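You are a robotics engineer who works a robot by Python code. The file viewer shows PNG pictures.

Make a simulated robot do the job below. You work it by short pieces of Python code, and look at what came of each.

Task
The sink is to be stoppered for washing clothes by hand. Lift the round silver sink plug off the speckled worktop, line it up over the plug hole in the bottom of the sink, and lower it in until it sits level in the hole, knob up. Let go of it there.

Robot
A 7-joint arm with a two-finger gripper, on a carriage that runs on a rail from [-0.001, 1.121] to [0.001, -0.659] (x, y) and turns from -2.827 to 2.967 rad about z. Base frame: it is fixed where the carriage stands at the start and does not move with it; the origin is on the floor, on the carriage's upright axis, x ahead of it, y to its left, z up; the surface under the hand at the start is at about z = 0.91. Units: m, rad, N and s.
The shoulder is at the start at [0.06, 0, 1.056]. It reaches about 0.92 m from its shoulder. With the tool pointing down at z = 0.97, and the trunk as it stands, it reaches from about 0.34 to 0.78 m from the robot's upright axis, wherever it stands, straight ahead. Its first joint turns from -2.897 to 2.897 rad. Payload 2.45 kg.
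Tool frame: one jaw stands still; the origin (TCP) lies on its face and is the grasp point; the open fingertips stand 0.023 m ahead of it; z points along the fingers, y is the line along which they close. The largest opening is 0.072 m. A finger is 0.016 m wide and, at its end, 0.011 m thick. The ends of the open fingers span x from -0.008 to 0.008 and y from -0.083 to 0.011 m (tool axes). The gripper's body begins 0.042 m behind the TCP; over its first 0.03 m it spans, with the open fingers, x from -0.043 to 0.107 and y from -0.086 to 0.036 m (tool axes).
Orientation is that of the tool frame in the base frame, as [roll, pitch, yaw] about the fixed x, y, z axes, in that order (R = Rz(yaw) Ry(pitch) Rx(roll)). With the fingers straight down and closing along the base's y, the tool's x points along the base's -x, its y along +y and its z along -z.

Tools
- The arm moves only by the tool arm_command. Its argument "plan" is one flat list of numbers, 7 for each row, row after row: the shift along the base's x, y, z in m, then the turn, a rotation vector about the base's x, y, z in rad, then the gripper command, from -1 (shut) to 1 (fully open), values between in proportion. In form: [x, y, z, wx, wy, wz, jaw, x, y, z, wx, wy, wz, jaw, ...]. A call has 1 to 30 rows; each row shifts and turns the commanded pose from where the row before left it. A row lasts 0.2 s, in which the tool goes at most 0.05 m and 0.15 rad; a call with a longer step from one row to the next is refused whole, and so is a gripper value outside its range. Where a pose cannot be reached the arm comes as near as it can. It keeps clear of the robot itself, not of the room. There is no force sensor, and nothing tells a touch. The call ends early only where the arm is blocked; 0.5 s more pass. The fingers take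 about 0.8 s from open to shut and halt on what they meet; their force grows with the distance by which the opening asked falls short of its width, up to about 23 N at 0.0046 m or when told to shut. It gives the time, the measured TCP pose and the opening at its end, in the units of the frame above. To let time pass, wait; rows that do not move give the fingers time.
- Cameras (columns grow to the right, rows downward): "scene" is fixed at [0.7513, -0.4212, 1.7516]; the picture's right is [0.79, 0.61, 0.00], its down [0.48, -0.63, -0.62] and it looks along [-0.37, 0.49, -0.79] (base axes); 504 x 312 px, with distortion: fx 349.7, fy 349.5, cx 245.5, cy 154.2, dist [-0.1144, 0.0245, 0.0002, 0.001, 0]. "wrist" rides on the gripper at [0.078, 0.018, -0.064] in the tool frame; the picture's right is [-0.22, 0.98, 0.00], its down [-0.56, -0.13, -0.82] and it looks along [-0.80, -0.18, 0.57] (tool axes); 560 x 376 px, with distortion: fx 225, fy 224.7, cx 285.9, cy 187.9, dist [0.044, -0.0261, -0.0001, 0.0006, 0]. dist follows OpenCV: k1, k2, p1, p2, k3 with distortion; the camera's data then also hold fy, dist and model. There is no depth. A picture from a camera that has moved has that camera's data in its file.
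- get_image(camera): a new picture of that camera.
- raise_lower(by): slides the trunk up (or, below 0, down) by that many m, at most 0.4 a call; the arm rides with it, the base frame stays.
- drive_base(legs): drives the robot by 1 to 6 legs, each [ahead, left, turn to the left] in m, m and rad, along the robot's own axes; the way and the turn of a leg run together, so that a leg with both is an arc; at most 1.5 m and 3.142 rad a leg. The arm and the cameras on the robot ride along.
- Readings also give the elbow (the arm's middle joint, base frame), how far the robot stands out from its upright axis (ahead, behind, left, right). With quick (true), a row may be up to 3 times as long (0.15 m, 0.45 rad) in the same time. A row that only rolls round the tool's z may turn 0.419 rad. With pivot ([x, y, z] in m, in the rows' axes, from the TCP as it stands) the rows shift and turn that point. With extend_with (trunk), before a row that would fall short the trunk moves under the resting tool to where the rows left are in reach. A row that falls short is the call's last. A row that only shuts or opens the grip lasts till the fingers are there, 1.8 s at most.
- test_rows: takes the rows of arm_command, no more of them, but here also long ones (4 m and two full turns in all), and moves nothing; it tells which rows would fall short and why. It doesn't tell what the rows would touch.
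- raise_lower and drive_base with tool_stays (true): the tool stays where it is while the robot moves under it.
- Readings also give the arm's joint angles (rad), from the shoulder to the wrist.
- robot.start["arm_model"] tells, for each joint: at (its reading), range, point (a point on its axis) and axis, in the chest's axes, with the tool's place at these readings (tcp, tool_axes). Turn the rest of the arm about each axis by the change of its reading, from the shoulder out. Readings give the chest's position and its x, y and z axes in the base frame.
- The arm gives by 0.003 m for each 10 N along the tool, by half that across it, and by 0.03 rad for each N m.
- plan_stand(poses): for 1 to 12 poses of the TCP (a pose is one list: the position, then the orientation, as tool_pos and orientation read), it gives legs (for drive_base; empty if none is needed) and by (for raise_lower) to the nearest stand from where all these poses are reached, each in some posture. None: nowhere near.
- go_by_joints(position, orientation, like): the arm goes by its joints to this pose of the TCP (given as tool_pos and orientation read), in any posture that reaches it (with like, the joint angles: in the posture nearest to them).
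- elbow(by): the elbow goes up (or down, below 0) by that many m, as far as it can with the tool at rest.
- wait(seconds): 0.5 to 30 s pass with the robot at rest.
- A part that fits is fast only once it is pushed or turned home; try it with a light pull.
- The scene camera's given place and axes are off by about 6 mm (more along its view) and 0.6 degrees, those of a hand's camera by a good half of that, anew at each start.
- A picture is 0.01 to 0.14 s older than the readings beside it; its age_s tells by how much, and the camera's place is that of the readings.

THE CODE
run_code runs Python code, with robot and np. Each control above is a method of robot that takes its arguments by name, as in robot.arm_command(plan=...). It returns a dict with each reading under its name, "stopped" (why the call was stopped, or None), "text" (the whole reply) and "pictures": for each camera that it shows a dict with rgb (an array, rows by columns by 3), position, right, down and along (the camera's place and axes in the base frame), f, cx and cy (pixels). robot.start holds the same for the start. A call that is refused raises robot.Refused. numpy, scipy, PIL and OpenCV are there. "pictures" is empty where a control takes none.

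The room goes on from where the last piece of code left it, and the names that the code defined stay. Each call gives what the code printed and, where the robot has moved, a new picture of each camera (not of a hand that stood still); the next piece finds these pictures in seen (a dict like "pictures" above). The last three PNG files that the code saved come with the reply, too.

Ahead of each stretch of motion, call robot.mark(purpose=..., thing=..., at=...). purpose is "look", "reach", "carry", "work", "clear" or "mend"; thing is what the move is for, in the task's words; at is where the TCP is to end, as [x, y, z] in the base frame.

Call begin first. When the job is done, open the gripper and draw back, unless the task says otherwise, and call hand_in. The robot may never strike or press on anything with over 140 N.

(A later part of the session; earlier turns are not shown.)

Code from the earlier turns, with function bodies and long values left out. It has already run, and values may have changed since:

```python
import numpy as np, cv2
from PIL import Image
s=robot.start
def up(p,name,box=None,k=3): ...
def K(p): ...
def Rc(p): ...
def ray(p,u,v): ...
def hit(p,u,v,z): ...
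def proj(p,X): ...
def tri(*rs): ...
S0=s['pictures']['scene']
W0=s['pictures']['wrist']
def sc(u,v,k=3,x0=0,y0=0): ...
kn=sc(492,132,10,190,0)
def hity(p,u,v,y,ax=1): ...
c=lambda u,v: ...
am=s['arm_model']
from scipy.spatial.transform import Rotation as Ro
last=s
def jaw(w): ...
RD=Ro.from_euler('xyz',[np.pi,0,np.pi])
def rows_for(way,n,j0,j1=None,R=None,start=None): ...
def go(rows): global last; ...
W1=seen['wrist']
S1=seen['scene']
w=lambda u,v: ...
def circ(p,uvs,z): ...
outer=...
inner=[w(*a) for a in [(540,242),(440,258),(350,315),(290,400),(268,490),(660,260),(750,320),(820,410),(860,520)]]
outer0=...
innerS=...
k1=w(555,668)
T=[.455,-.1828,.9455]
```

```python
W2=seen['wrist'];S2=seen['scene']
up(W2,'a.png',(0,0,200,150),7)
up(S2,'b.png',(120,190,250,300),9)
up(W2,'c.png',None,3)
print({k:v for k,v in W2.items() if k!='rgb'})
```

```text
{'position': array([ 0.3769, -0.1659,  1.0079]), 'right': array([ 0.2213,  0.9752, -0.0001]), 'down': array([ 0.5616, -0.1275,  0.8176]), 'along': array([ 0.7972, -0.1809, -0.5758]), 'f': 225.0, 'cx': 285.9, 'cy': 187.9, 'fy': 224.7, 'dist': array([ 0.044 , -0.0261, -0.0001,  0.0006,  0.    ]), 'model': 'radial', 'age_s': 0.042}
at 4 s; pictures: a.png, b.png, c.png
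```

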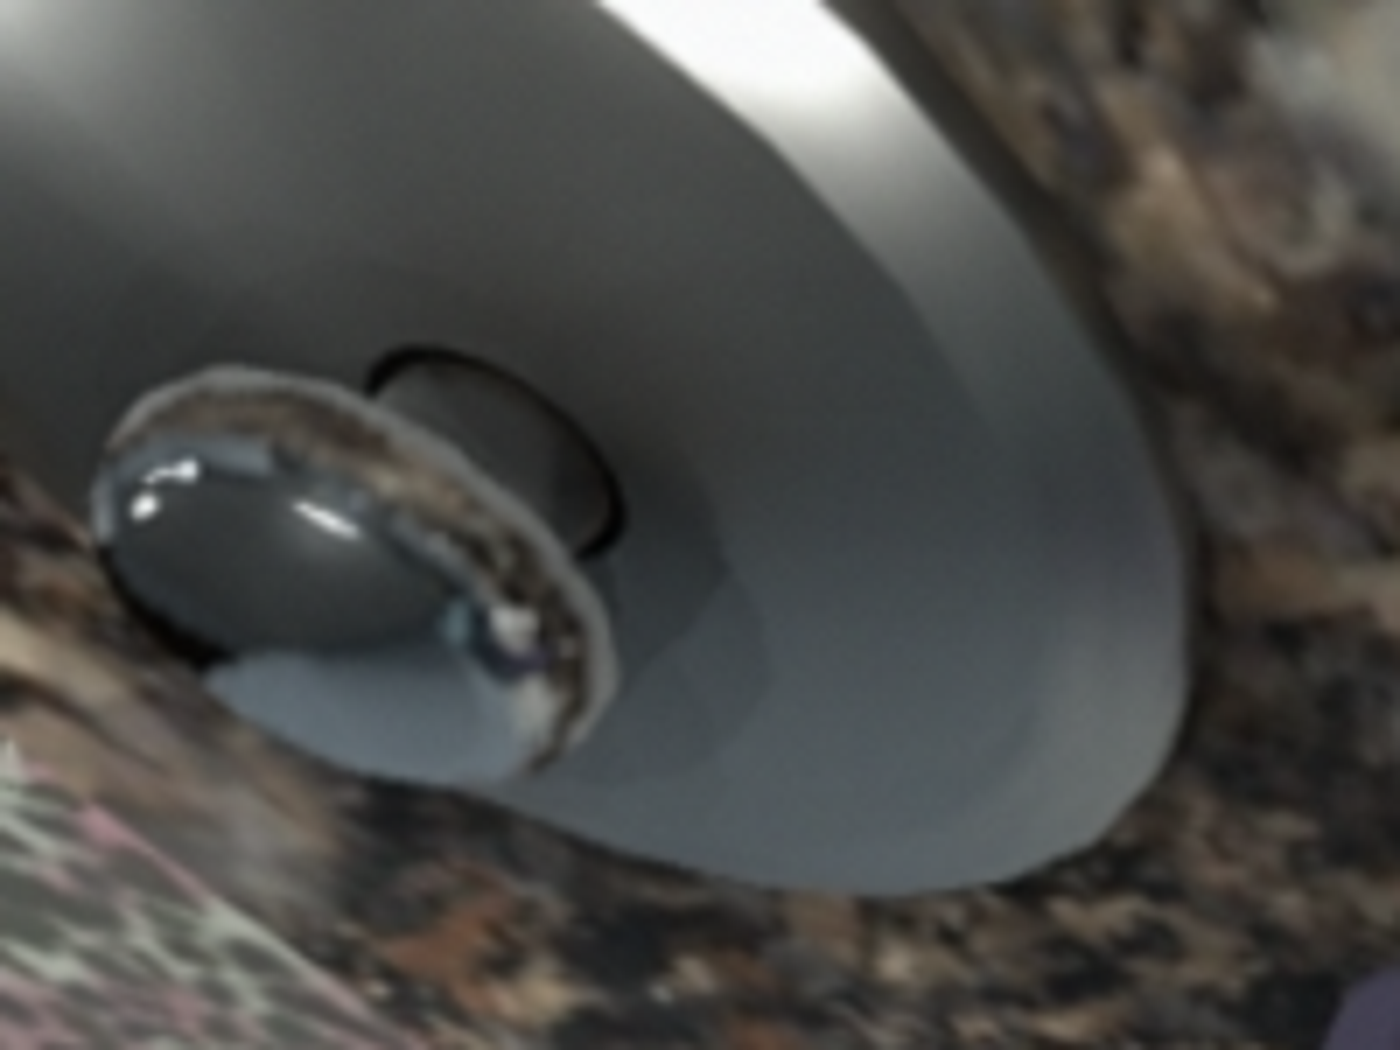

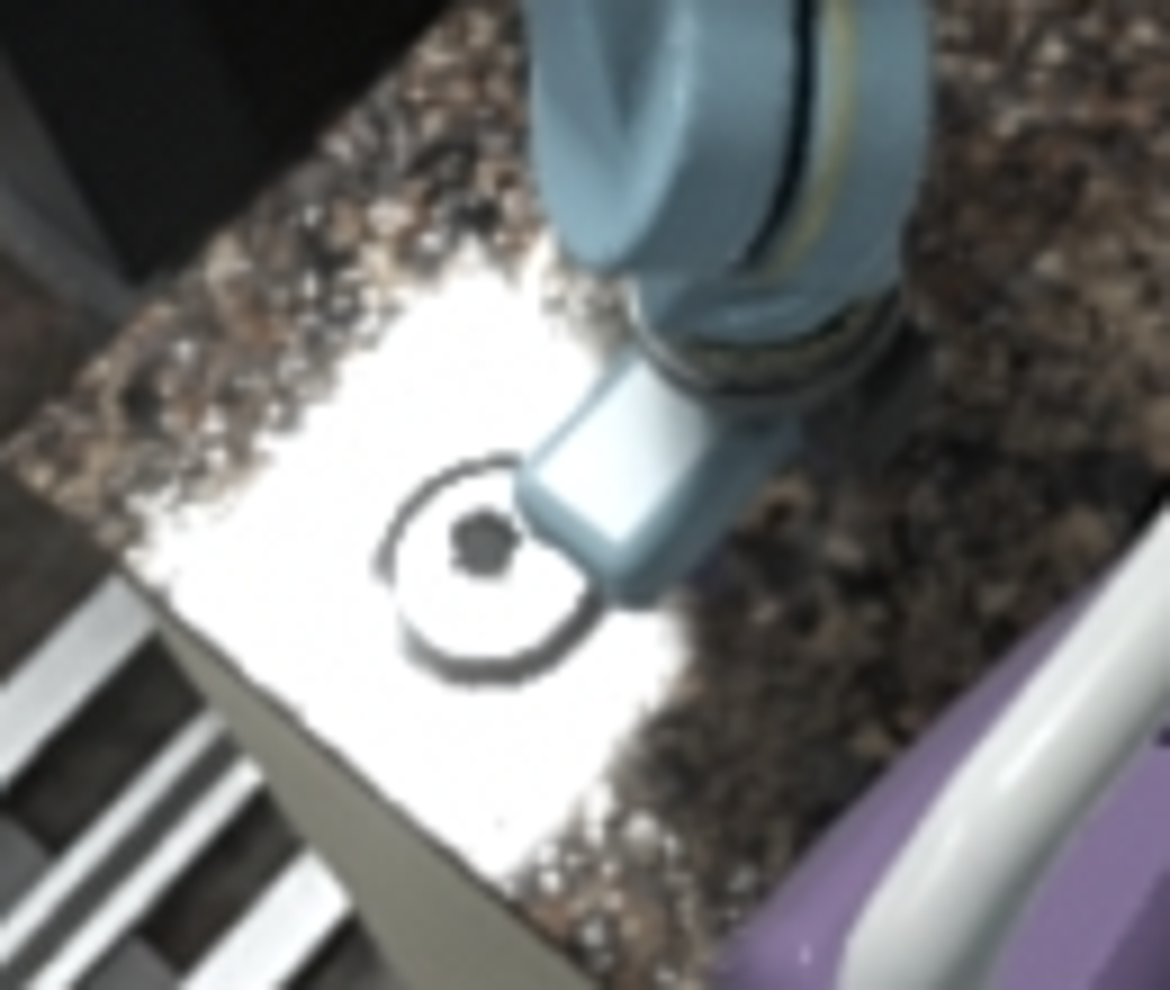

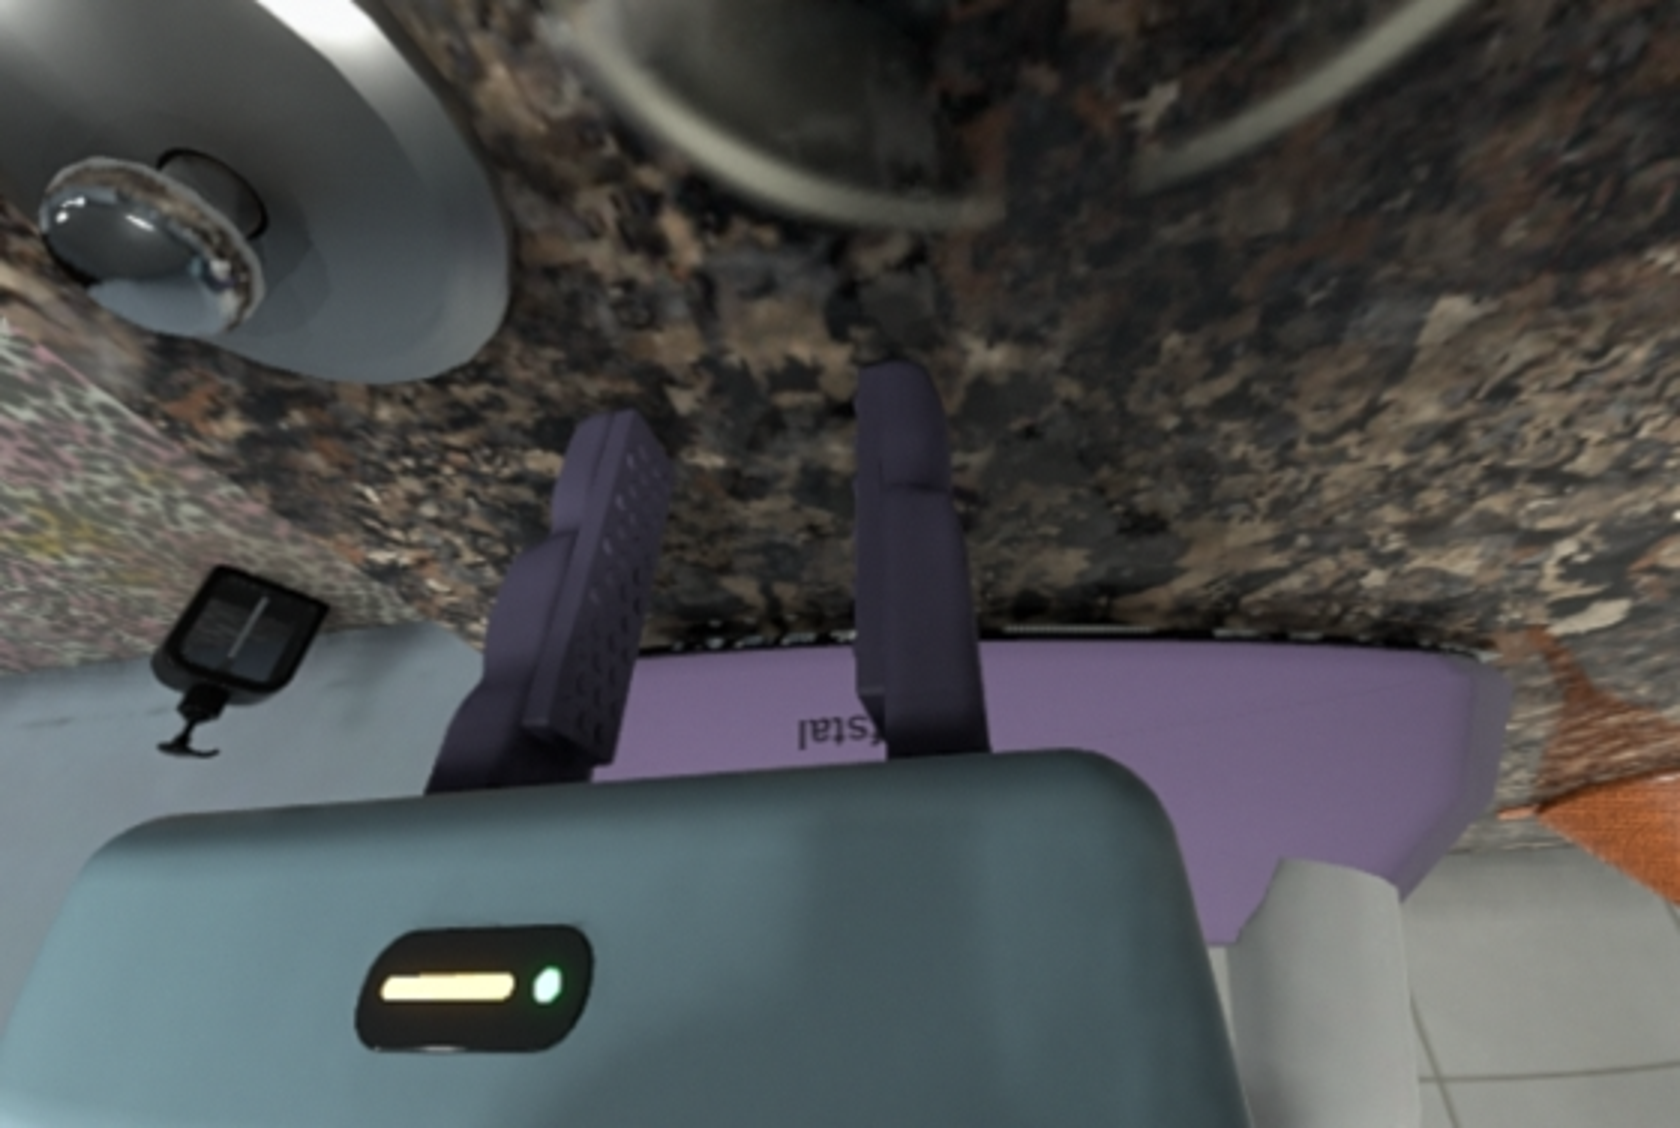

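```python
def ortho(p,z,x0,x1,y0,y1,res=.0005):
    xs=np.arange(x0,x1,res);ys=np.arange(y0,y1,res)
    X,Y=np.meshgrid(xs,ys,indexing='ij')
    P=np.c_[X.ravel(),Y.ravel(),np.full(X.size,z)]
    uv=proj(p,P).reshape(*X.shape,2).astype(np.float32)
    c=(P-p['position'])@Rc(p);bad=((c[:,2]<=0)|(np.hypot(c[:,0],c[:,1])/c[:,2]>1.7)).reshape(X.shape)
    uv[bad]=-10
    return cv2.remap(p['rgb'],uv[...,0],uv[...,1],cv2.INTER_CUBIC)
box=(.34,.56,-.32,-.02)
O=[ortho(p,.91,*box) for p in (W0,W1,W2,S0)]
Image.fromarray(np.vstack([np.hstack(O[:2]),np.hstack(O[2:])])).save('a.png')
w2=lambda u,v: sc(u,v,7,0,0)
outer2=[w2(*a) for a in [(825,2),(880,62),(950,150),(1025,240),(1130,390),(1180,530),(1187,660),(1165,770),(1090,845),(970,886),(870,896),(740,885),(620,850),(500,805),(80,525),(5,455)]]
inner2=[w2(*a) for a in [(600,2),(680,65),(765,140),(840,220),(905,295),(990,420)]]
knob2=[w2(*a) for a in [(92,500),(120,425),(215,368),(330,385),(450,455),(550,535),(600,610),(615,690),(570,745),(520,778),(440,785),(320,762),(210,690),(120,600)]]
stem2=[w2(*a) for a in [(368,385),(410,348),(470,358),(540,400),(600,460),(626,520),(600,553)]]
outerS2=[sc(u,v,9,120,190) for u,v in [(510,455),(450,468),(400,510),(378,570),(410,655),(480,686),(550,672),(600,615)]]
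for z in (.91,.915,.92,.925,.93,.935):
    print(z,'outer',circ(W2,outer2,z),'S',circ(S2,outerS2,z),'inner',circ(W2,inner2,z),'\n    stem',circ(W2,stem2,z),'knob',circ(W2,knob2,z),hit(S2,*sc(484,543,9,120,190),z))
```

```text
0.91 outer (array([ 0.4037, -0.261 ]), np.float64(0.0353), np.float64(0.00033)) S (array([ 0.4017, -0.2584]), np.float64(0.0343), np.float64(0.00056)) inner (array([ 0.4047, -0.268 ]), np.float64(0.0336), np.float64(4e-05)) 
    stem (array([ 0.4045, -0.2655]), np.float64(0.0064), np.float64(0.00011)) knob (array([ 0.4094, -0.2835]), np.float64(0.0154), np.float64(0.00145)) [ 0.3935 -0.2554  0.91  ]
0.915 outer (array([ 0.4023, -0.2561]), np.float64(0.0335), np.float64(0.00031)) S (array([ 0.4037, -0.2594]), np.float64(0.0341), np.float64(0.00056)) inner (array([ 0.4033, -0.2627]), np.float64(0.0319), np.float64(3e-05)) 
    stem (array([ 0.4031, -0.2604]), np.float64(0.0061), np.float64(0.0001)) knob (array([ 0.4077, -0.2775]), np.float64(0.0147), np.float64(0.00138)) [ 0.3956 -0.2564  0.915 ]
0.92 outer (array([ 0.4009, -0.2513]), np.float64(0.0317), np.float64(0.00029)) S (array([ 0.4058, -0.2604]), np.float64(0.0339), np.float64(0.00055)) inner (array([ 0.4018, -0.2575]), np.float64(0.0301), np.float64(3e-05)) 
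    stem (array([ 0.4016, -0.2553]), np.float64(0.0058), np.float64(0.0001)) knob (array([ 0.406 , -0.2715]), np.float64(0.0139), np.float64(0.0013)) [ 0.3978 -0.2574  0.92  ]
0.925 outer (array([ 0.3996, -0.2464]), np.float64(0.0299), np.float64(0.00028)) S (array([ 0.4079, -0.2613]), np.float64(0.0336), np.float64(0.00055)) inner (array([ 0.4004, -0.2523]), np.float64(0.0284), np.float64(3e-05)) 
    stem (array([ 0.4002, -0.2503]), np.float64(0.0054), np.float64(9e-05)) knob (array([ 0.4044, -0.2655]), np.float64(0.0131), np.float64(0.00123)) [ 0.3999 -0.2584  0.925 ]
0.93 outer (array([ 0.3982, -0.2416]), np.float64(0.0281), np.float64(0.00026)) S (array([ 0.41  , -0.2623]), np.float64(0.0334), np.float64(0.00055)) inner (array([ 0.399 , -0.2471]), np.float64(0.0267), np.float64(3e-05)) 
    stem (array([ 0.3988, -0.2452]), np.float64(0.0051), np.float64(9e-05)) knob (array([ 0.4027, -0.2595]), np.float64(0.0123), np.float64(0.00116)) [ 0.402  -0.2594  0.93  ]
0.935 outer (array([ 0.3968, -0.2367]), np.float64(0.0263), np.float64(0.00024)) S (array([ 0.4121, -0.2633]), np.float64(0.0332), np.float64(0.00054)) inner (array([ 0.3976, -0.2419]), np.float64(0.025), np.float64(3e-05)) 
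    stem (array([ 0.3974, -0.2401]), np.float64(0.0048), np.float64(8e-05)) knob (array([ 0.4011, -0.2535]), np.float64(0.0115), np.float64(0.00108)) [ 0.4041 -0.2603  0.935 ]
at 4 s; pictures: a.png
```

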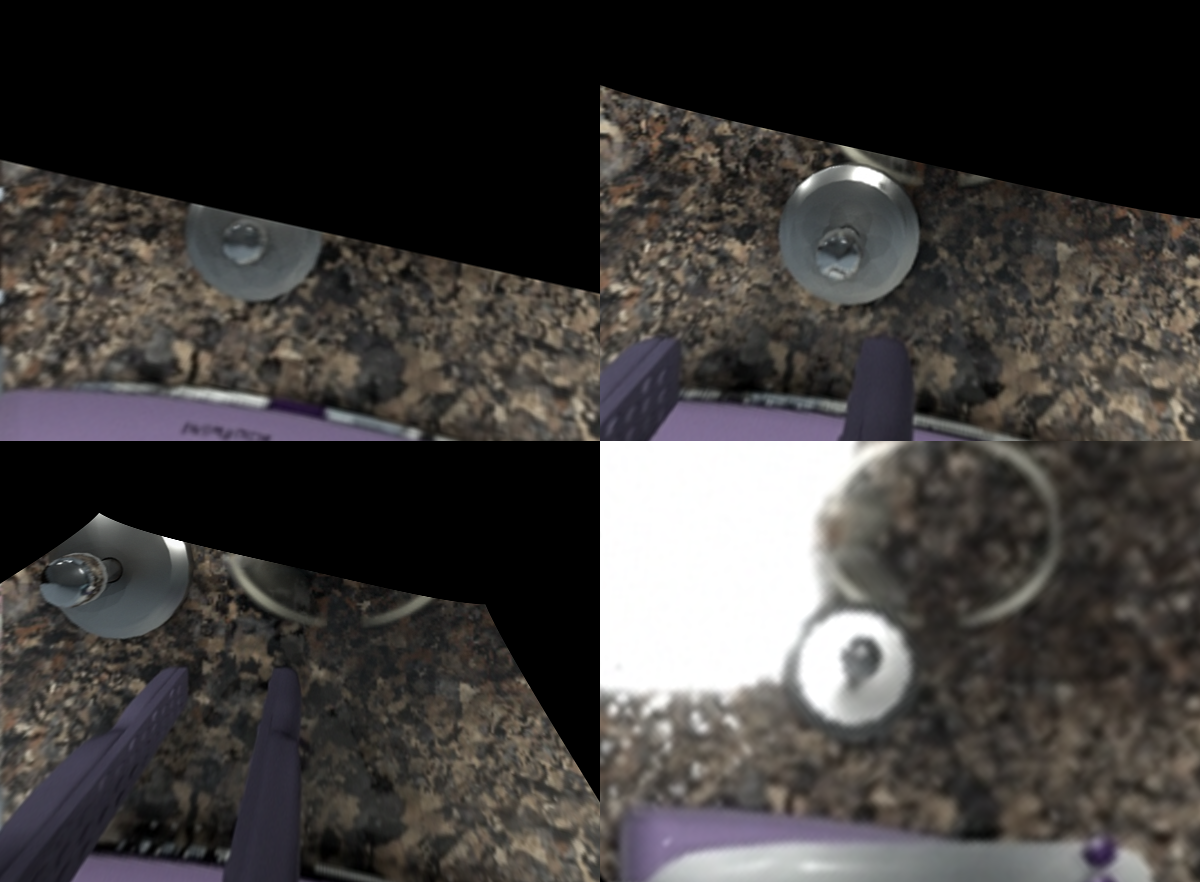

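```python
from scipy.optimize import least_squares
def match(pa,pb,z,box,res=.0005,half=20,srch=24,step=16,thr=.75,blur=0):
    A=ortho(pa,z,*box,res);B=ortho(pb,z,*box,res)
    def g(I):
        G=cv2.cvtColor(I,cv2.COLOR_RGB2GRAY).astype(np.float32)
        if blur: G=cv2.GaussianBlur(G,(0,0),blur)
        return G-cv2.GaussianBlur(G,(0,0),10)
    a,b=g(A),g(B);out=[]
    m=half+srch
    for i in range(m,a.shape[0]-m,step):
        for j in range(m,a.shape[1]-m,step):
            pa_=A[i-half:i+half+1,j-half:j+half+1].astype(int)
            if (pa_.sum(2)==0).any() or (pa_[...,2]>pa_[...,0]+4).mean()>.3: continue
            r=cv2.matchTemplate(b[i-m:i+m+1,j-m:j+m+1],a[i-half:i+half+1,j-half:j+half+1],cv2.TM_CCOEFF_NORMED)
            k=np.unravel_index(r.argmax(),r.shape)
            if r.max()<thr or min(k)==0 or max(k)==2*srch: continue
            di=k[0]-srch+.5*(r[k[0]-1,k[1]]-r[k[0]+1,k[1]])/(r[k[0]-1,k[1]]-2*r[k]+r[k[0]+1,k[1]])
            dj=k[1]-srch+.5*(r[k[0],k[1]-1]-r[k[0],k[1]+1])/(r[k[0],k[1]-1]-2*r[k]+r[k[0],k[1]+1])
            Xa=[box[0]+i*res,box[2]+j*res,z];Xb=[box[0]+(i+di)*res,box[2]+(j+dj)*res,z]
            out.append((*proj(pa,Xa)[0],*proj(pb,Xb)[0],di*res,dj*res))
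    return np.array(out)
bx=(.36,.56,-.33,.1)
M={}
M['01']=(W0,W1,match(W0,W1,.91,bx,blur=1.5));M['12']=(W1,W2,match(W1,W2,.91,bx,blur=1));M['02']=(W0,W2,match(W0,W2,.91,bx,blur=1.5))
M['0S']=(W0,S0,match(W0,S0,.91,(.4,.8,-.2,.3),res=.001,blur=1.8,srch=14,thr=.7));M['1S']=(W1,S0,match(W1,S0,.91,(.38,.6,-.2,.2),res=.001,blur=1.8,srch=14,thr=.7))
for k,v in M.items(): print(k,len(v[2]),np.median(v[2][:,4:],0),np.std(v[2][:,4:],0))
def adj(p,e):
    q=dict(p);R=Rc(p);q['position']=p['position']+R@e[:3];R2=R@Ro.from_rotvec(e[3:6]).as_matrix()
    q['right'],q['down'],q['along']=R2.T;return q
def hits(p,uv,z):
    n=cv2.undistortPointsIter(np.ascontiguousarray(uv,dtype=float).reshape(-1,1,2),K(p),np.array(p['dist'],float),None,None,(3,100,1e-9))[:,0]
    d=np.c_[n,np.ones(len(n))]@Rc(p).T;return p['position']+d*((z-p['position'][2])/d[:,2:3])
def shift(p,d):
    q=dict(p);q['position']=p['position']+d[:3];R2=Ro.from_rotvec(d[3:6]).as_matrix()@Rc(p);q['right'],q['down'],q['along']=R2.T;return q
Ws=[W0,W1,W2]
def cams(x):
    c={id(p):shift(adj(p,x[1:7]),x[13+6*i:19+6*i]) for i,p in enumerate(Ws)};c[id(S0)]=adj(S0,x[7:13]);return c
def res(x):
    c=cams(x);r=[]
    for k,(a,b,m) in M.items():
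        d=(hits(c[id(a)],m[:,:2],x[0])-hits(c[id(b)],m[:,2:4],x[0]))[:,:2].ravel()/(.001 if 'S' in k else .0005)
        r.append(np.sign(d)*np.sqrt(np.log1p(d*d)))
    r+= [x[1:4]/.002,x[4:7]/.004,x[7:10]/.005,x[10:13]/.007,(x[13:].reshape(-1,6)/[.0006,.0006,.0006,.002,.002,.002]).ravel()]
    return np.concatenate(r)
x0=np.r_[.91,np.zeros(30)]
sol=least_squares(res,x0,x_scale=.001);x=sol.x
sd=np.sqrt(np.diag(np.linalg.inv(sol.jac.T@sol.jac)))
print(x[0],sd[0],'\nwrist',x[1:7],sd[1:7],'\nscene',x[7:13],sd[7:13],'\n',x[13:].reshape(-1,6),np.std(sol.fun))
```

```text
01 285 [ 0.0005 -0.0018] [0.0012 0.0018]
12 241 [-0.0003  0.0016] [0.0017 0.0012]
02 196 [ 0.0001 -0.0001] [0.0021 0.0019]
0S 249 [0.0036 0.0012] [0.0011 0.0014]
1S 46 [0.0008 0.0008] [0.0029 0.0013]
0.911819420681664 0.0020947588671358978 
wrist [-0.0007  0.002   0.0002  0.0006 -0.0011 -0.0012] [0.0019 0.0019 0.0019 0.0015 0.0029 0.0022] 
scene [-0.0016 -0.0011  0.0126 -0.0035  0.0006  0.0007] [0.0031 0.0026 0.003  0.0021 0.0033 0.0029] 
 [[-0.0003 -0.0001  0.0006 -0.0009 -0.0007 -0.001 ]
 [ 0.0004  0.0008 -0.0008  0.0006  0.0001  0.0006]
 [ 0.     -0.0008  0.0003 -0.      0.0008  0.0003]] 0.49118990588073147
at 4 s; pictures: none, as the robot has not moved
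```

```python
C=cams(x);cW0,cW1,cW2,cS=[C[id(p)] for p in (W0,W1,W2,S0)]
ew,es=x[1:7].copy(),x[7:13].copy()
knob1=[w(*a) for a in [(443,650),(455,600),(490,560),(620,565),(655,620),(667,690),(650,745),(610,785),(560,793),(505,778),(465,735)]]
knob0=[sc(u,v,10,190,0) for u,v in [(402,110),(425,50),(480,20),(540,42),(580,115),(572,190),(515,245),(450,220),(415,170)]]
def rc(p,uv,c,z,R): return (np.linalg.norm(hits(p,np.array(uv),z)[:,:2]-c,axis=1)-R)
def re(p,uv,c,a,b):
    out=[]
    for u in uv:
        o,d=ray(p,*u);sc_=np.array([1,1,a/b]);o=(o-c)*sc_;d=d*sc_;d/=np.linalg.norm(d)
        out.append(np.linalg.norm(np.cross(o,d))-a)
    return np.array(out)
def r2(v):
    p1,p2=v[:2],v[2:4];h1,R1,h2,R2,hk,a,b,hs,rs=v[4:]
    return np.concatenate([rc(cW0,outer0,p1,h1,R1)/2,rc(cW1,outer,p1,h1,R1),rc(cW2,outer2,p2,h1,R1),rc(cS,outerS2,p2,h1,R1)/3,
      rc(cW1,inner,p1,h2,R2),rc(cW2,inner2,p2,h2,R2),rc(cS,innerS,p1,h2,R2)/3,
      re(cW0,knob0,np.r_[p1,hk],a,b)/2,re(cW1,knob1,np.r_[p1,hk],a,b),re(cW2,knob2,np.r_[p2,hk],a,b),rc(cW2,stem2,p2,hs,rs)])*1000
so=least_squares(r2,[.455,-.195,.403,-.258,.914,.034,.918,.027,.932,.01,.007,.918,.005],x_scale=.001)
print(so.x,np.std(so.fun));print(so.fun.round(1))
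print('tcp1',W1['position'], last['tool_pos'])
print(proj(cW2,[np.array(last['tool_pos'])+d for d in ([-.008,0,-.023],[-.008,.011,-.023],[-.008,-.0354,-.023],[.008,-.0354,-.023])])*3+1)
```

```text
[ 0.4557 -0.1947  0.4031 -0.2587  0.9163  0.034   0.9188  0.0273  0.9336
  0.0102  0.0072  0.9205  0.0059] 0.2928401993014986
[-0.2 -0.1  0.3  0.1 -0.1 -0.2  0.1  0.2  0.2  0.3 -0.  -0.1  0.2 -0.1
 -0.3 -0.4 -0.3  0.5  0.3 -0.1  0.3  0.7  0.5  0.2  0.1 -0.1  0.1  0.6
 -0.3 -0.4 -0.8 -0.4  0.5  0.4 -0.1  0.3 -0.  -0.4 -0.2  0.2 -0.2 -0.1
 -0.5  0.1 -0.1 -0.3 -0.5 -0.7 -0.6 -0.1  0.4 -0.1 -0.2 -0.1 -0.1 -0.1
 -0.1  0.3  0.  -0.3 -0.3  0.3  0.1  0.  -0.1 -0.   0.1  0.6  0.1  0.
 -0.   0.2  0.2 -0.   0.  -0.1  0.3  0.1  0.   0.2  0.3  0.  -0.3  0.1
 -0.1 -0.1 -0.1  0.2  0.4  0.3 -0.6 -0.8 -0.5  0.2  0.2  0.4  0.1 -0.
  0.   0.5  0.3 -0.5 -0.1  0.1  0.2 -0.3  0.1  0.   0.2 -0.4 -0.   0.
  0.2  0.1 -0.1 -0.1  0.1 -0.1]
tcp1 [ 0.3722 -0.1571  1.0838] [0.4563, -0.1835, 0.9457]
[[860.4359 381.7808]
 [928.3694 369.4135]
 [657.6104 417.8282]
 [696.665  480.2098]]
at 4 s; pictures: none, as the robot has not moved
```

```python
T=[.403,-.2358,.9495]
robot.mark(purpose='mend',thing='sink plug',at=T)
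A=[.403,-.2358,.975]
r1=rows_for([[.453,-.187,.975],[.432,-.208,.994],[.409,-.230,.989],A],8,jaw(.036),jaw(.046))
r1=rows_for([[.453,-.187,.975],[.432,-.208,.994],[.408,-.231,.988],A,T],12,jaw(.036),jaw(.046))
for i,r in enumerate(r1): r[6]=jaw(.036+.010*min(1,(i+1)/4))
print(np.array(last['tool_pos'])+np.cumsum(np.array(r1)[:,:3],0))
go(r1)
```

```text
[[ 0.4563 -0.1835  0.9489]
 [ 0.4558 -0.184   0.9574]
 [ 0.4544 -0.1856  0.9687]
 [ 0.451  -0.189   0.9796]
 [ 0.441  -0.1991  0.9904]
 [ 0.4288 -0.2111  0.9939]
 [ 0.4154 -0.224   0.9914]
 [ 0.4061 -0.2329  0.9855]
 [ 0.403  -0.2358  0.9714]
 [ 0.403  -0.2358  0.9602]
 [ 0.403  -0.2358  0.9524]
 [ 0.403  -0.2358  0.9495]]
clock: 6.8
tool_pos: [0.4033, -0.2363, 0.95]
orientation: [3.142, -0.002, 3.138]
width: 0.0462
joint angles: [0.536, 0.494, -0.084, 2.14, -0.073, 0.593, -0.827]
elbow: [0.2536, -0.1167, 1.3952]
joints allow a turn about the tool's z of: [6.109, -2.967]
trunk travel left (down, up): [-0.539, 0.051]
robot x, y, heading: [-0.0005, -0.0003, -0.0]
stands out: [0.468, 0.228, 1.331, 0.869]
chest position: [-0.0006, -0.0002, 1.0569]
chest axes: [[1.0, 0.0, -0.0001], [0.0, 1.0, 0.0], [0.0001, 0.0, 1.0]]
at 7 s; pictures: scene, wrist
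```

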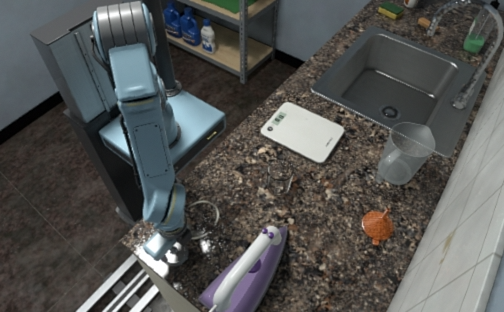

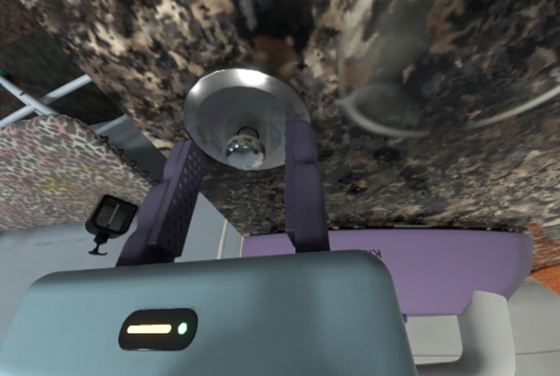

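```python
W3=seen['wrist'];cW3=adj(W3,ew)
from PIL import ImageDraw
def overlay(p,box,k,curves,name):
    im=Image.fromarray(p['rgb']).crop(box);im=im.resize((im.width*k,im.height*k),Image.BICUBIC);d=ImageDraw.Draw(im)
    for P,col in curves:
        for u,v in proj(p,P):
            a,b=(u-box[0]+.5)*k-.5,(v-box[1]+.5)*k-.5;d.ellipse([a-1.5,b-1.5,a+1.5,b+1.5],fill=col)
    im.save(name)
th=np.linspace(0,2*np.pi,40,endpoint=False)
def ring(c,z,R): return np.c_[c[0]+R*np.cos(th),c[1]+R*np.sin(th),np.full(len(th),z)]
p2=so.x[2:4];tp=np.array(last['tool_pos'])
fing=[tp+[a,b,c_] for a in(-.008,.008) for b in(0,-.0462) for c_ in (-.023,-.0164,0)]
overlay(cW3,(150,55,330,200),8,[(ring(p2,.9163,.034),'red'),(ring(p2,.9188,.0273),'yellow'),(ring(p2,.9336,.0102),'lime'),(ring(p2,.9205,.0059),'cyan'),(fing,'white')],'a.png')
```

```text
at 7 s; pictures: a.png
```

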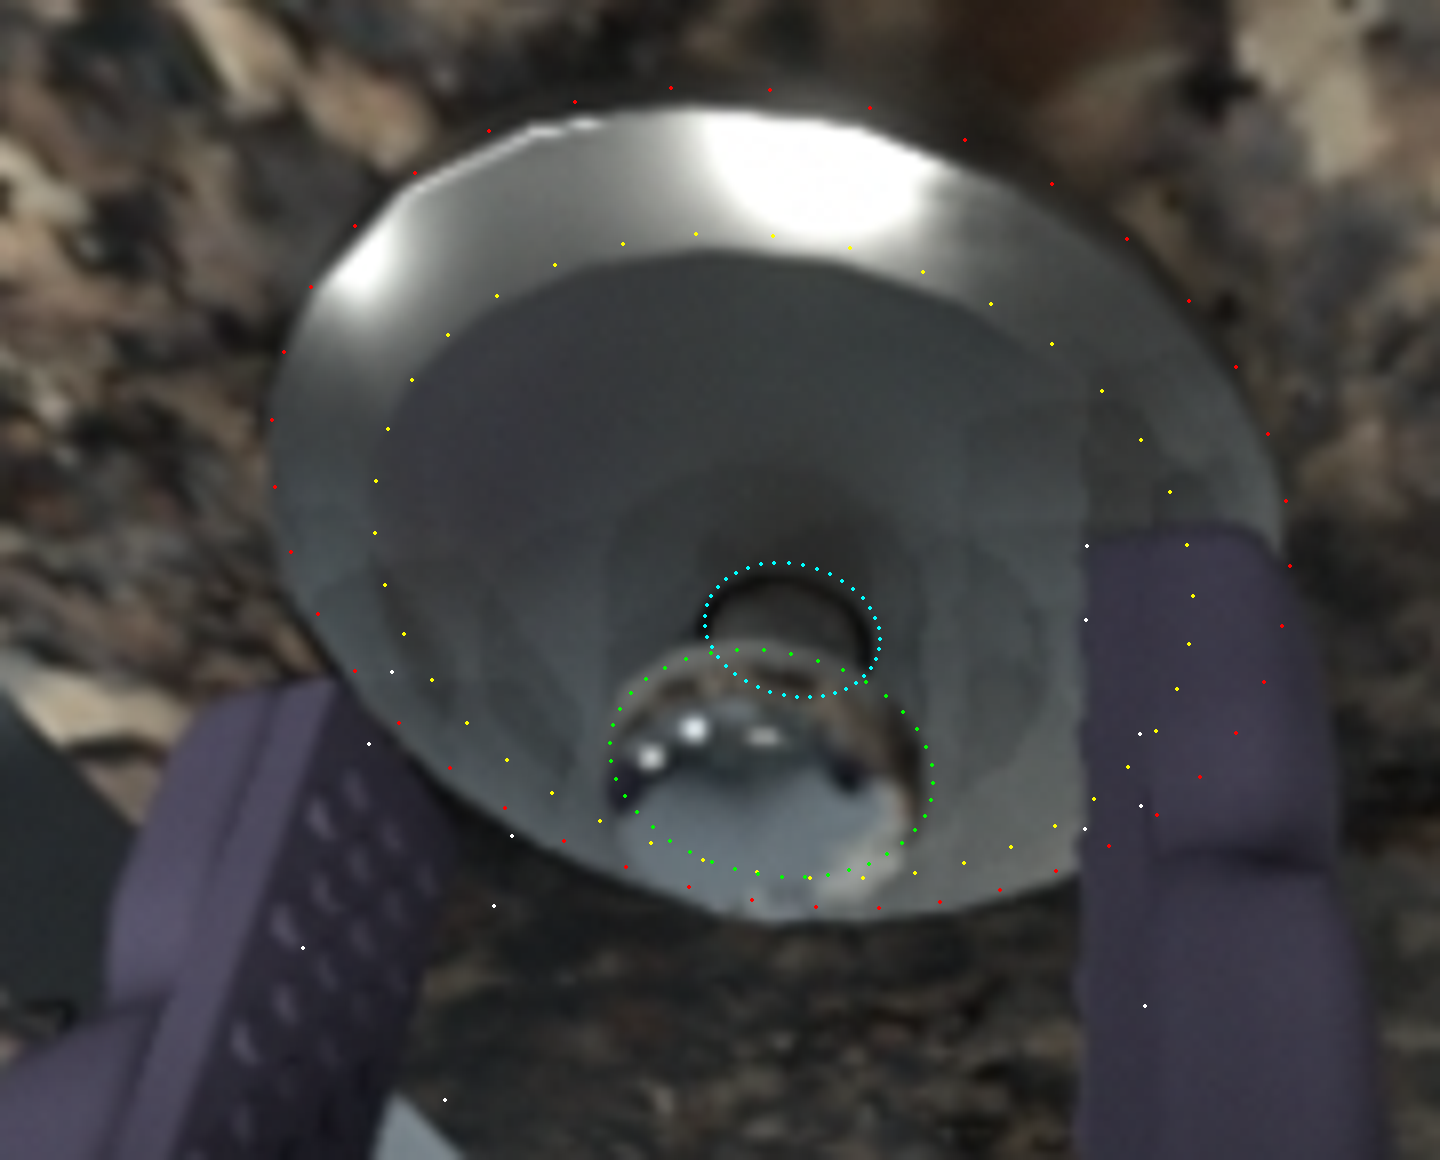

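```python
T=[.404,-.2475,.949]
robot.mark(purpose='reach',thing='sink plug',at=T)
r=rows_for([T],4,jaw(.046),jaw(.026))
r+=[[0,0,0,0,0,0,jaw(.022)],[0,0,0,0,0,0,-1]]
go(r)
```

```text
clock: 8.5
tool_pos: [0.4045, -0.2471, 0.9476]
orientation: [3.14, -0.002, 3.136]
width: 0.0196
joint angles: [0.56, 0.508, -0.082, 2.117, -0.077, 0.604, -0.85]
elbow: [0.2499, -0.1258, 1.3922]
joints allow a turn about the tool's z of: [6.109, -2.967]
trunk travel left (down, up): [-0.539, 0.051]
robot x, y, heading: [-0.0005, -0.0003, -0.0]
stands out: [0.469, 0.228, 1.331, 0.869]
chest position: [-0.0007, -0.0002, 1.0569]
chest axes: [[1.0, 0.0, 0.0], [0.0, 1.0, 0.0], [0.0, 0.0, 1.0]]
at 9 s; pictures: scene, wrist
```

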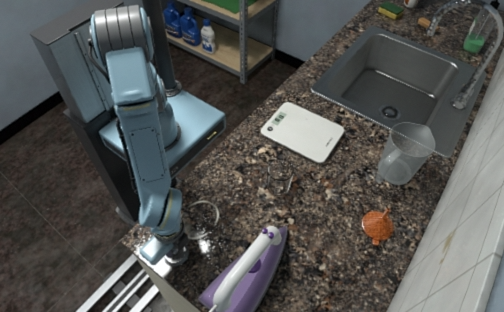

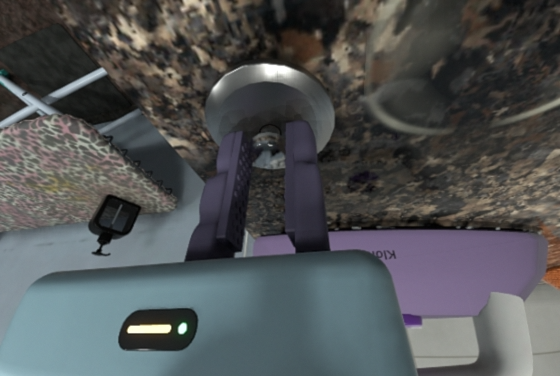

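```python
W4=seen['wrist'];G4=last
def fk(q,chest):
    pts=[np.array(p,float) for p in am['point']]+[np.array(am['tcp'],float)];ax=[np.array(a,float) for a in am['axis']];Rt=np.array(am['tool_axes']).T
    for i in range(7):
        R=Ro.from_rotvec(ax[i]/np.linalg.norm(ax[i])*(q[i]-am['at'][i])).as_matrix()
        for j in range(i+1,8): pts[j]=pts[i]+R@(pts[j]-pts[i])
        for j in range(i+1,7): ax[j]=R@ax[j]
        Rt=R@Rt
    return np.array(pts)+chest,Rt,ax
P,Rt,ax=fk(s['joint angles'],s['chest position'])
def sph(p,c,R):
    d=c-p['position'];d/=np.linalg.norm(d);a=np.cross(d,[0,0,1]);a/=np.linalg.norm(a);b=np.cross(d,a)
    return c+R*(np.outer(np.cos(th),a)+np.outer(np.sin(th),b))
overlay(cS,(90,0,260,220),5,[(np.linspace(P[3],P[4],10),'red'),(np.linspace(P[4],P[5],20),'red'),(np.linspace(P[5],P[7],20),'red'),(sph(cS,P[5],.07),'yellow'),(sph(cS,P[4],.07),'yellow')],'a.png')
print(fk(last['joint angles'],last['chest position'])[0])
# glass rim
gr=[sc(*a) for a in [(1430,10),(1390,65),(1382,115),(1410,158),(1470,168),(1550,135),(1610,70),(1632,10)]]
gs=[sc(u,v,7,150,150) for u,v in [(828,150),(850,195),(910,210),(970,195),(1002,155),(832,110)]]
for z in(.96,.98,1.0,1.02,1.04): print(z,circ(cW0,gr,z),circ(cS,gs,z))
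def ik(T,chest,q0):
    f=lambda q:np.r_[(fk(q,chest)[0][7]-T)*100,(Ro.from_matrix(fk(q,chest)[1])*RD.inv()).as_rotvec()*30,(q[2]+.08)*3]
    return least_squares(f,q0).x
for ry,dz in((.75,0),(.9,0),(.75,-.15),(.9,-.15),(.9,-.2)):
    ch=np.array([0,ry,1.057+dz]);q=ik(np.array([.609,.764,.77]),ch,np.array(last['joint angles']));P=fk(q,ch)[0]
    seg=np.vstack([np.linspace(P[3],P[4],20),np.linspace(P[4],P[5],40)])
    print(ry,dz,q,P[3:6].ravel(),np.linalg.norm(seg-[.633,.756,1.11],axis=1).min())
```

```text
[[ 0.0593 -0.0002  0.8885]
 [ 0.0593 -0.0002  1.0569]
 [ 0.1095 -0.0316  1.1633]
 [ 0.2532 -0.1254  1.393 ]
 [ 0.3198 -0.1777  1.3219]
 [ 0.4034 -0.2483  1.1306]
 [ 0.4032 -0.2483  1.0606]
 [ 0.4031 -0.2483  0.949 ]]
0.96 (array([0.5141, 0.0875]), np.float64(0.0407), np.float64(0.00162)) (array([0.484 , 0.0827]), np.float64(0.0344), np.float64(0.00122))
0.98 (array([0.5041, 0.0733]), np.float64(0.0379), np.float64(0.00151)) (array([0.4907, 0.0699]), np.float64(0.0335), np.float64(0.00119))
1.0 (array([0.4942, 0.059 ]), np.float64(0.0351), np.float64(0.0014)) (array([0.4973, 0.0572]), np.float64(0.0326), np.float64(0.00115))
1.02 (array([0.4842, 0.0448]), np.float64(0.0323), np.float64(0.00128)) (array([0.504 , 0.0445]), np.float64(0.0317), np.float64(0.00112))
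1.04 (array([0.4743, 0.0306]), np.float64(0.0295), np.float64(0.00117)) (array([0.5107, 0.0317]), np.float64(0.0309), np.float64(0.00109))
0.75 0 [-0.0785  1.0532 -0.08    1.6318  0.0194  0.5364 -0.2375] [0.4307 0.7761 1.2247 0.5111 0.7739 1.1488 0.6089 0.764  0.9516] 0.09301947297430824
0.9 0 [ 0.1917  1.0763 -0.08    1.5618 -0.0064  0.5906 -0.5071] [0.4279 0.8255 1.216  0.5083 0.8015 1.144  0.609  0.764  0.9516] 0.09936012491524096
0.75 -0.15 [-0.0786  0.7682 -0.08    1.6664 -0.1308  0.8268 -0.2596] [0.3687 0.7713 1.1724 0.4654 0.7703 1.1187 0.6089 0.764  0.9516] 0.12199628072009504
0.9 -0.15 [ 0.1915  0.7987 -0.08    1.5968 -0.1452  0.8731 -0.5382] [0.371  0.8366 1.1628 0.4659 0.8097 1.1129 0.609  0.764  0.9516] 0.1264865521704591
0.9 -0.2 [ 0.1916  0.7224 -0.08    1.5701 -0.195   0.9951 -0.5632] [0.351  0.8405 1.1363 0.4504 0.8127 1.0967 0.609  0.764  0.9516] 0.13588333241606465
at 9 s; pictures: a.png
```

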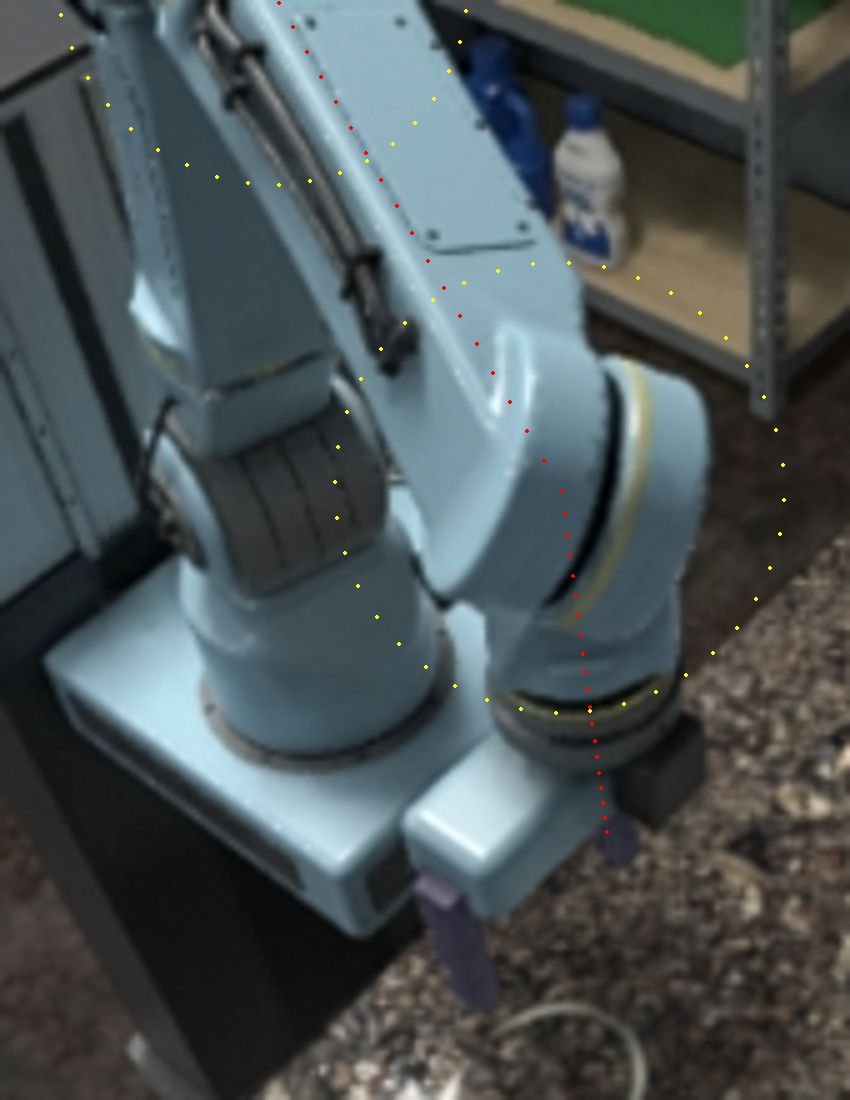

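```python
T=[.49,-.19,1.085]
robot.mark(purpose='carry',thing='sink plug',at=T)
go(rows_for([[.407,-.245,.985],[.44,-.223,1.055],T],9,-1,R=RD))
```

```text
clock: 10.7
tool_pos: [0.4897, -0.1902, 1.0857]
orientation: [3.14, -0.004, 3.136]
width: 0.0196
joint angles: [0.363, 0.368, -0.072, 1.806, -0.278, 1.136, -0.752]
elbow: [0.2282, -0.069, 1.4237]
joints allow a turn about the tool's z of: [5.76, -2.793]
trunk travel left (down, up): [-0.539, 0.051]
robot x, y, heading: [-0.0005, -0.0003, -0.0]
stands out: [0.554, 0.228, 1.331, 0.869]
chest position: [-0.0006, -0.0002, 1.0569]
chest axes: [[1.0, 0.0, -0.0001], [0.0, 1.0, 0.0], [0.0001, 0.0, 1.0]]
at 11 s; pictures: scene, wrist
```

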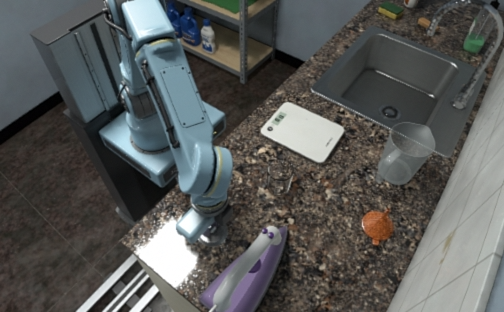

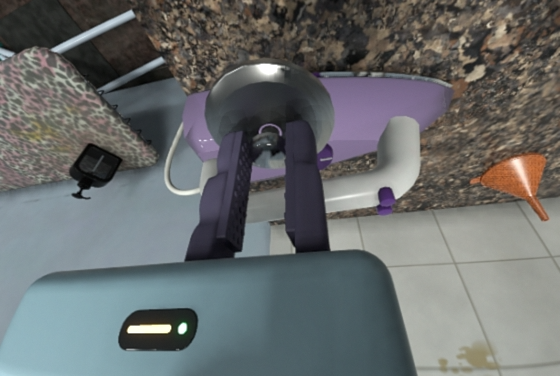

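```python
W5=seen['wrist'];G5=last
robot.mark(purpose='carry',thing='sink plug',at=[.49,.67,1.085])
last=robot.drive_base(legs=[[0,.86,0]]);print(last['text'])
```

```text
clock: 15.4
tool_pos: [0.4881, 0.6662, 1.0862]
orientation: [3.141, -0.002, 3.141]
width: 0.0196
joint angles: [0.365, 0.368, -0.07, 1.808, -0.278, 1.134, -0.761]
elbow: [0.229, 0.7934, 1.4183]
trunk travel left (down, up): [-0.539, 0.051]
robot x, y, heading: [-0.0014, 0.8604, -0.005]
stands out: [0.554, 0.228, 0.472, 1.729]
chest position: [0.0006, 0.8602, 1.0563]
chest axes: [[1.0, -0.0046, -0.0001], [0.0046, 1.0, -0.0001], [0.0001, 0.0001, 1.0]]
at 15 s; pictures: scene, wrist
```

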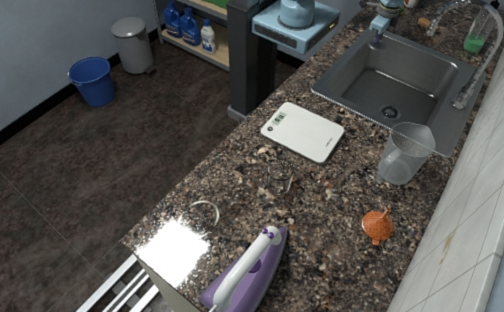

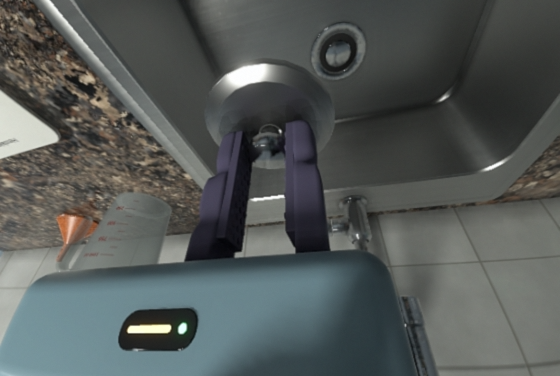

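```python
W6=seen['wrist'];S6=seen['scene'];G6=last;cW6=adj(W6,ew)
up(W6,'a.png',(295,5,385,95),12)
up(W6,'b.png',(280,170,480,376),5)
im=S6['rgb'][95:130,370:410].astype(float)/255
Image.fromarray((np.clip(im*2,0,1)*255).astype('uint8')).resize((40*24,35*24),Image.BICUBIC).save('c.png')
```

```text
at 15 s; pictures: a.png, b.png, c.png
```

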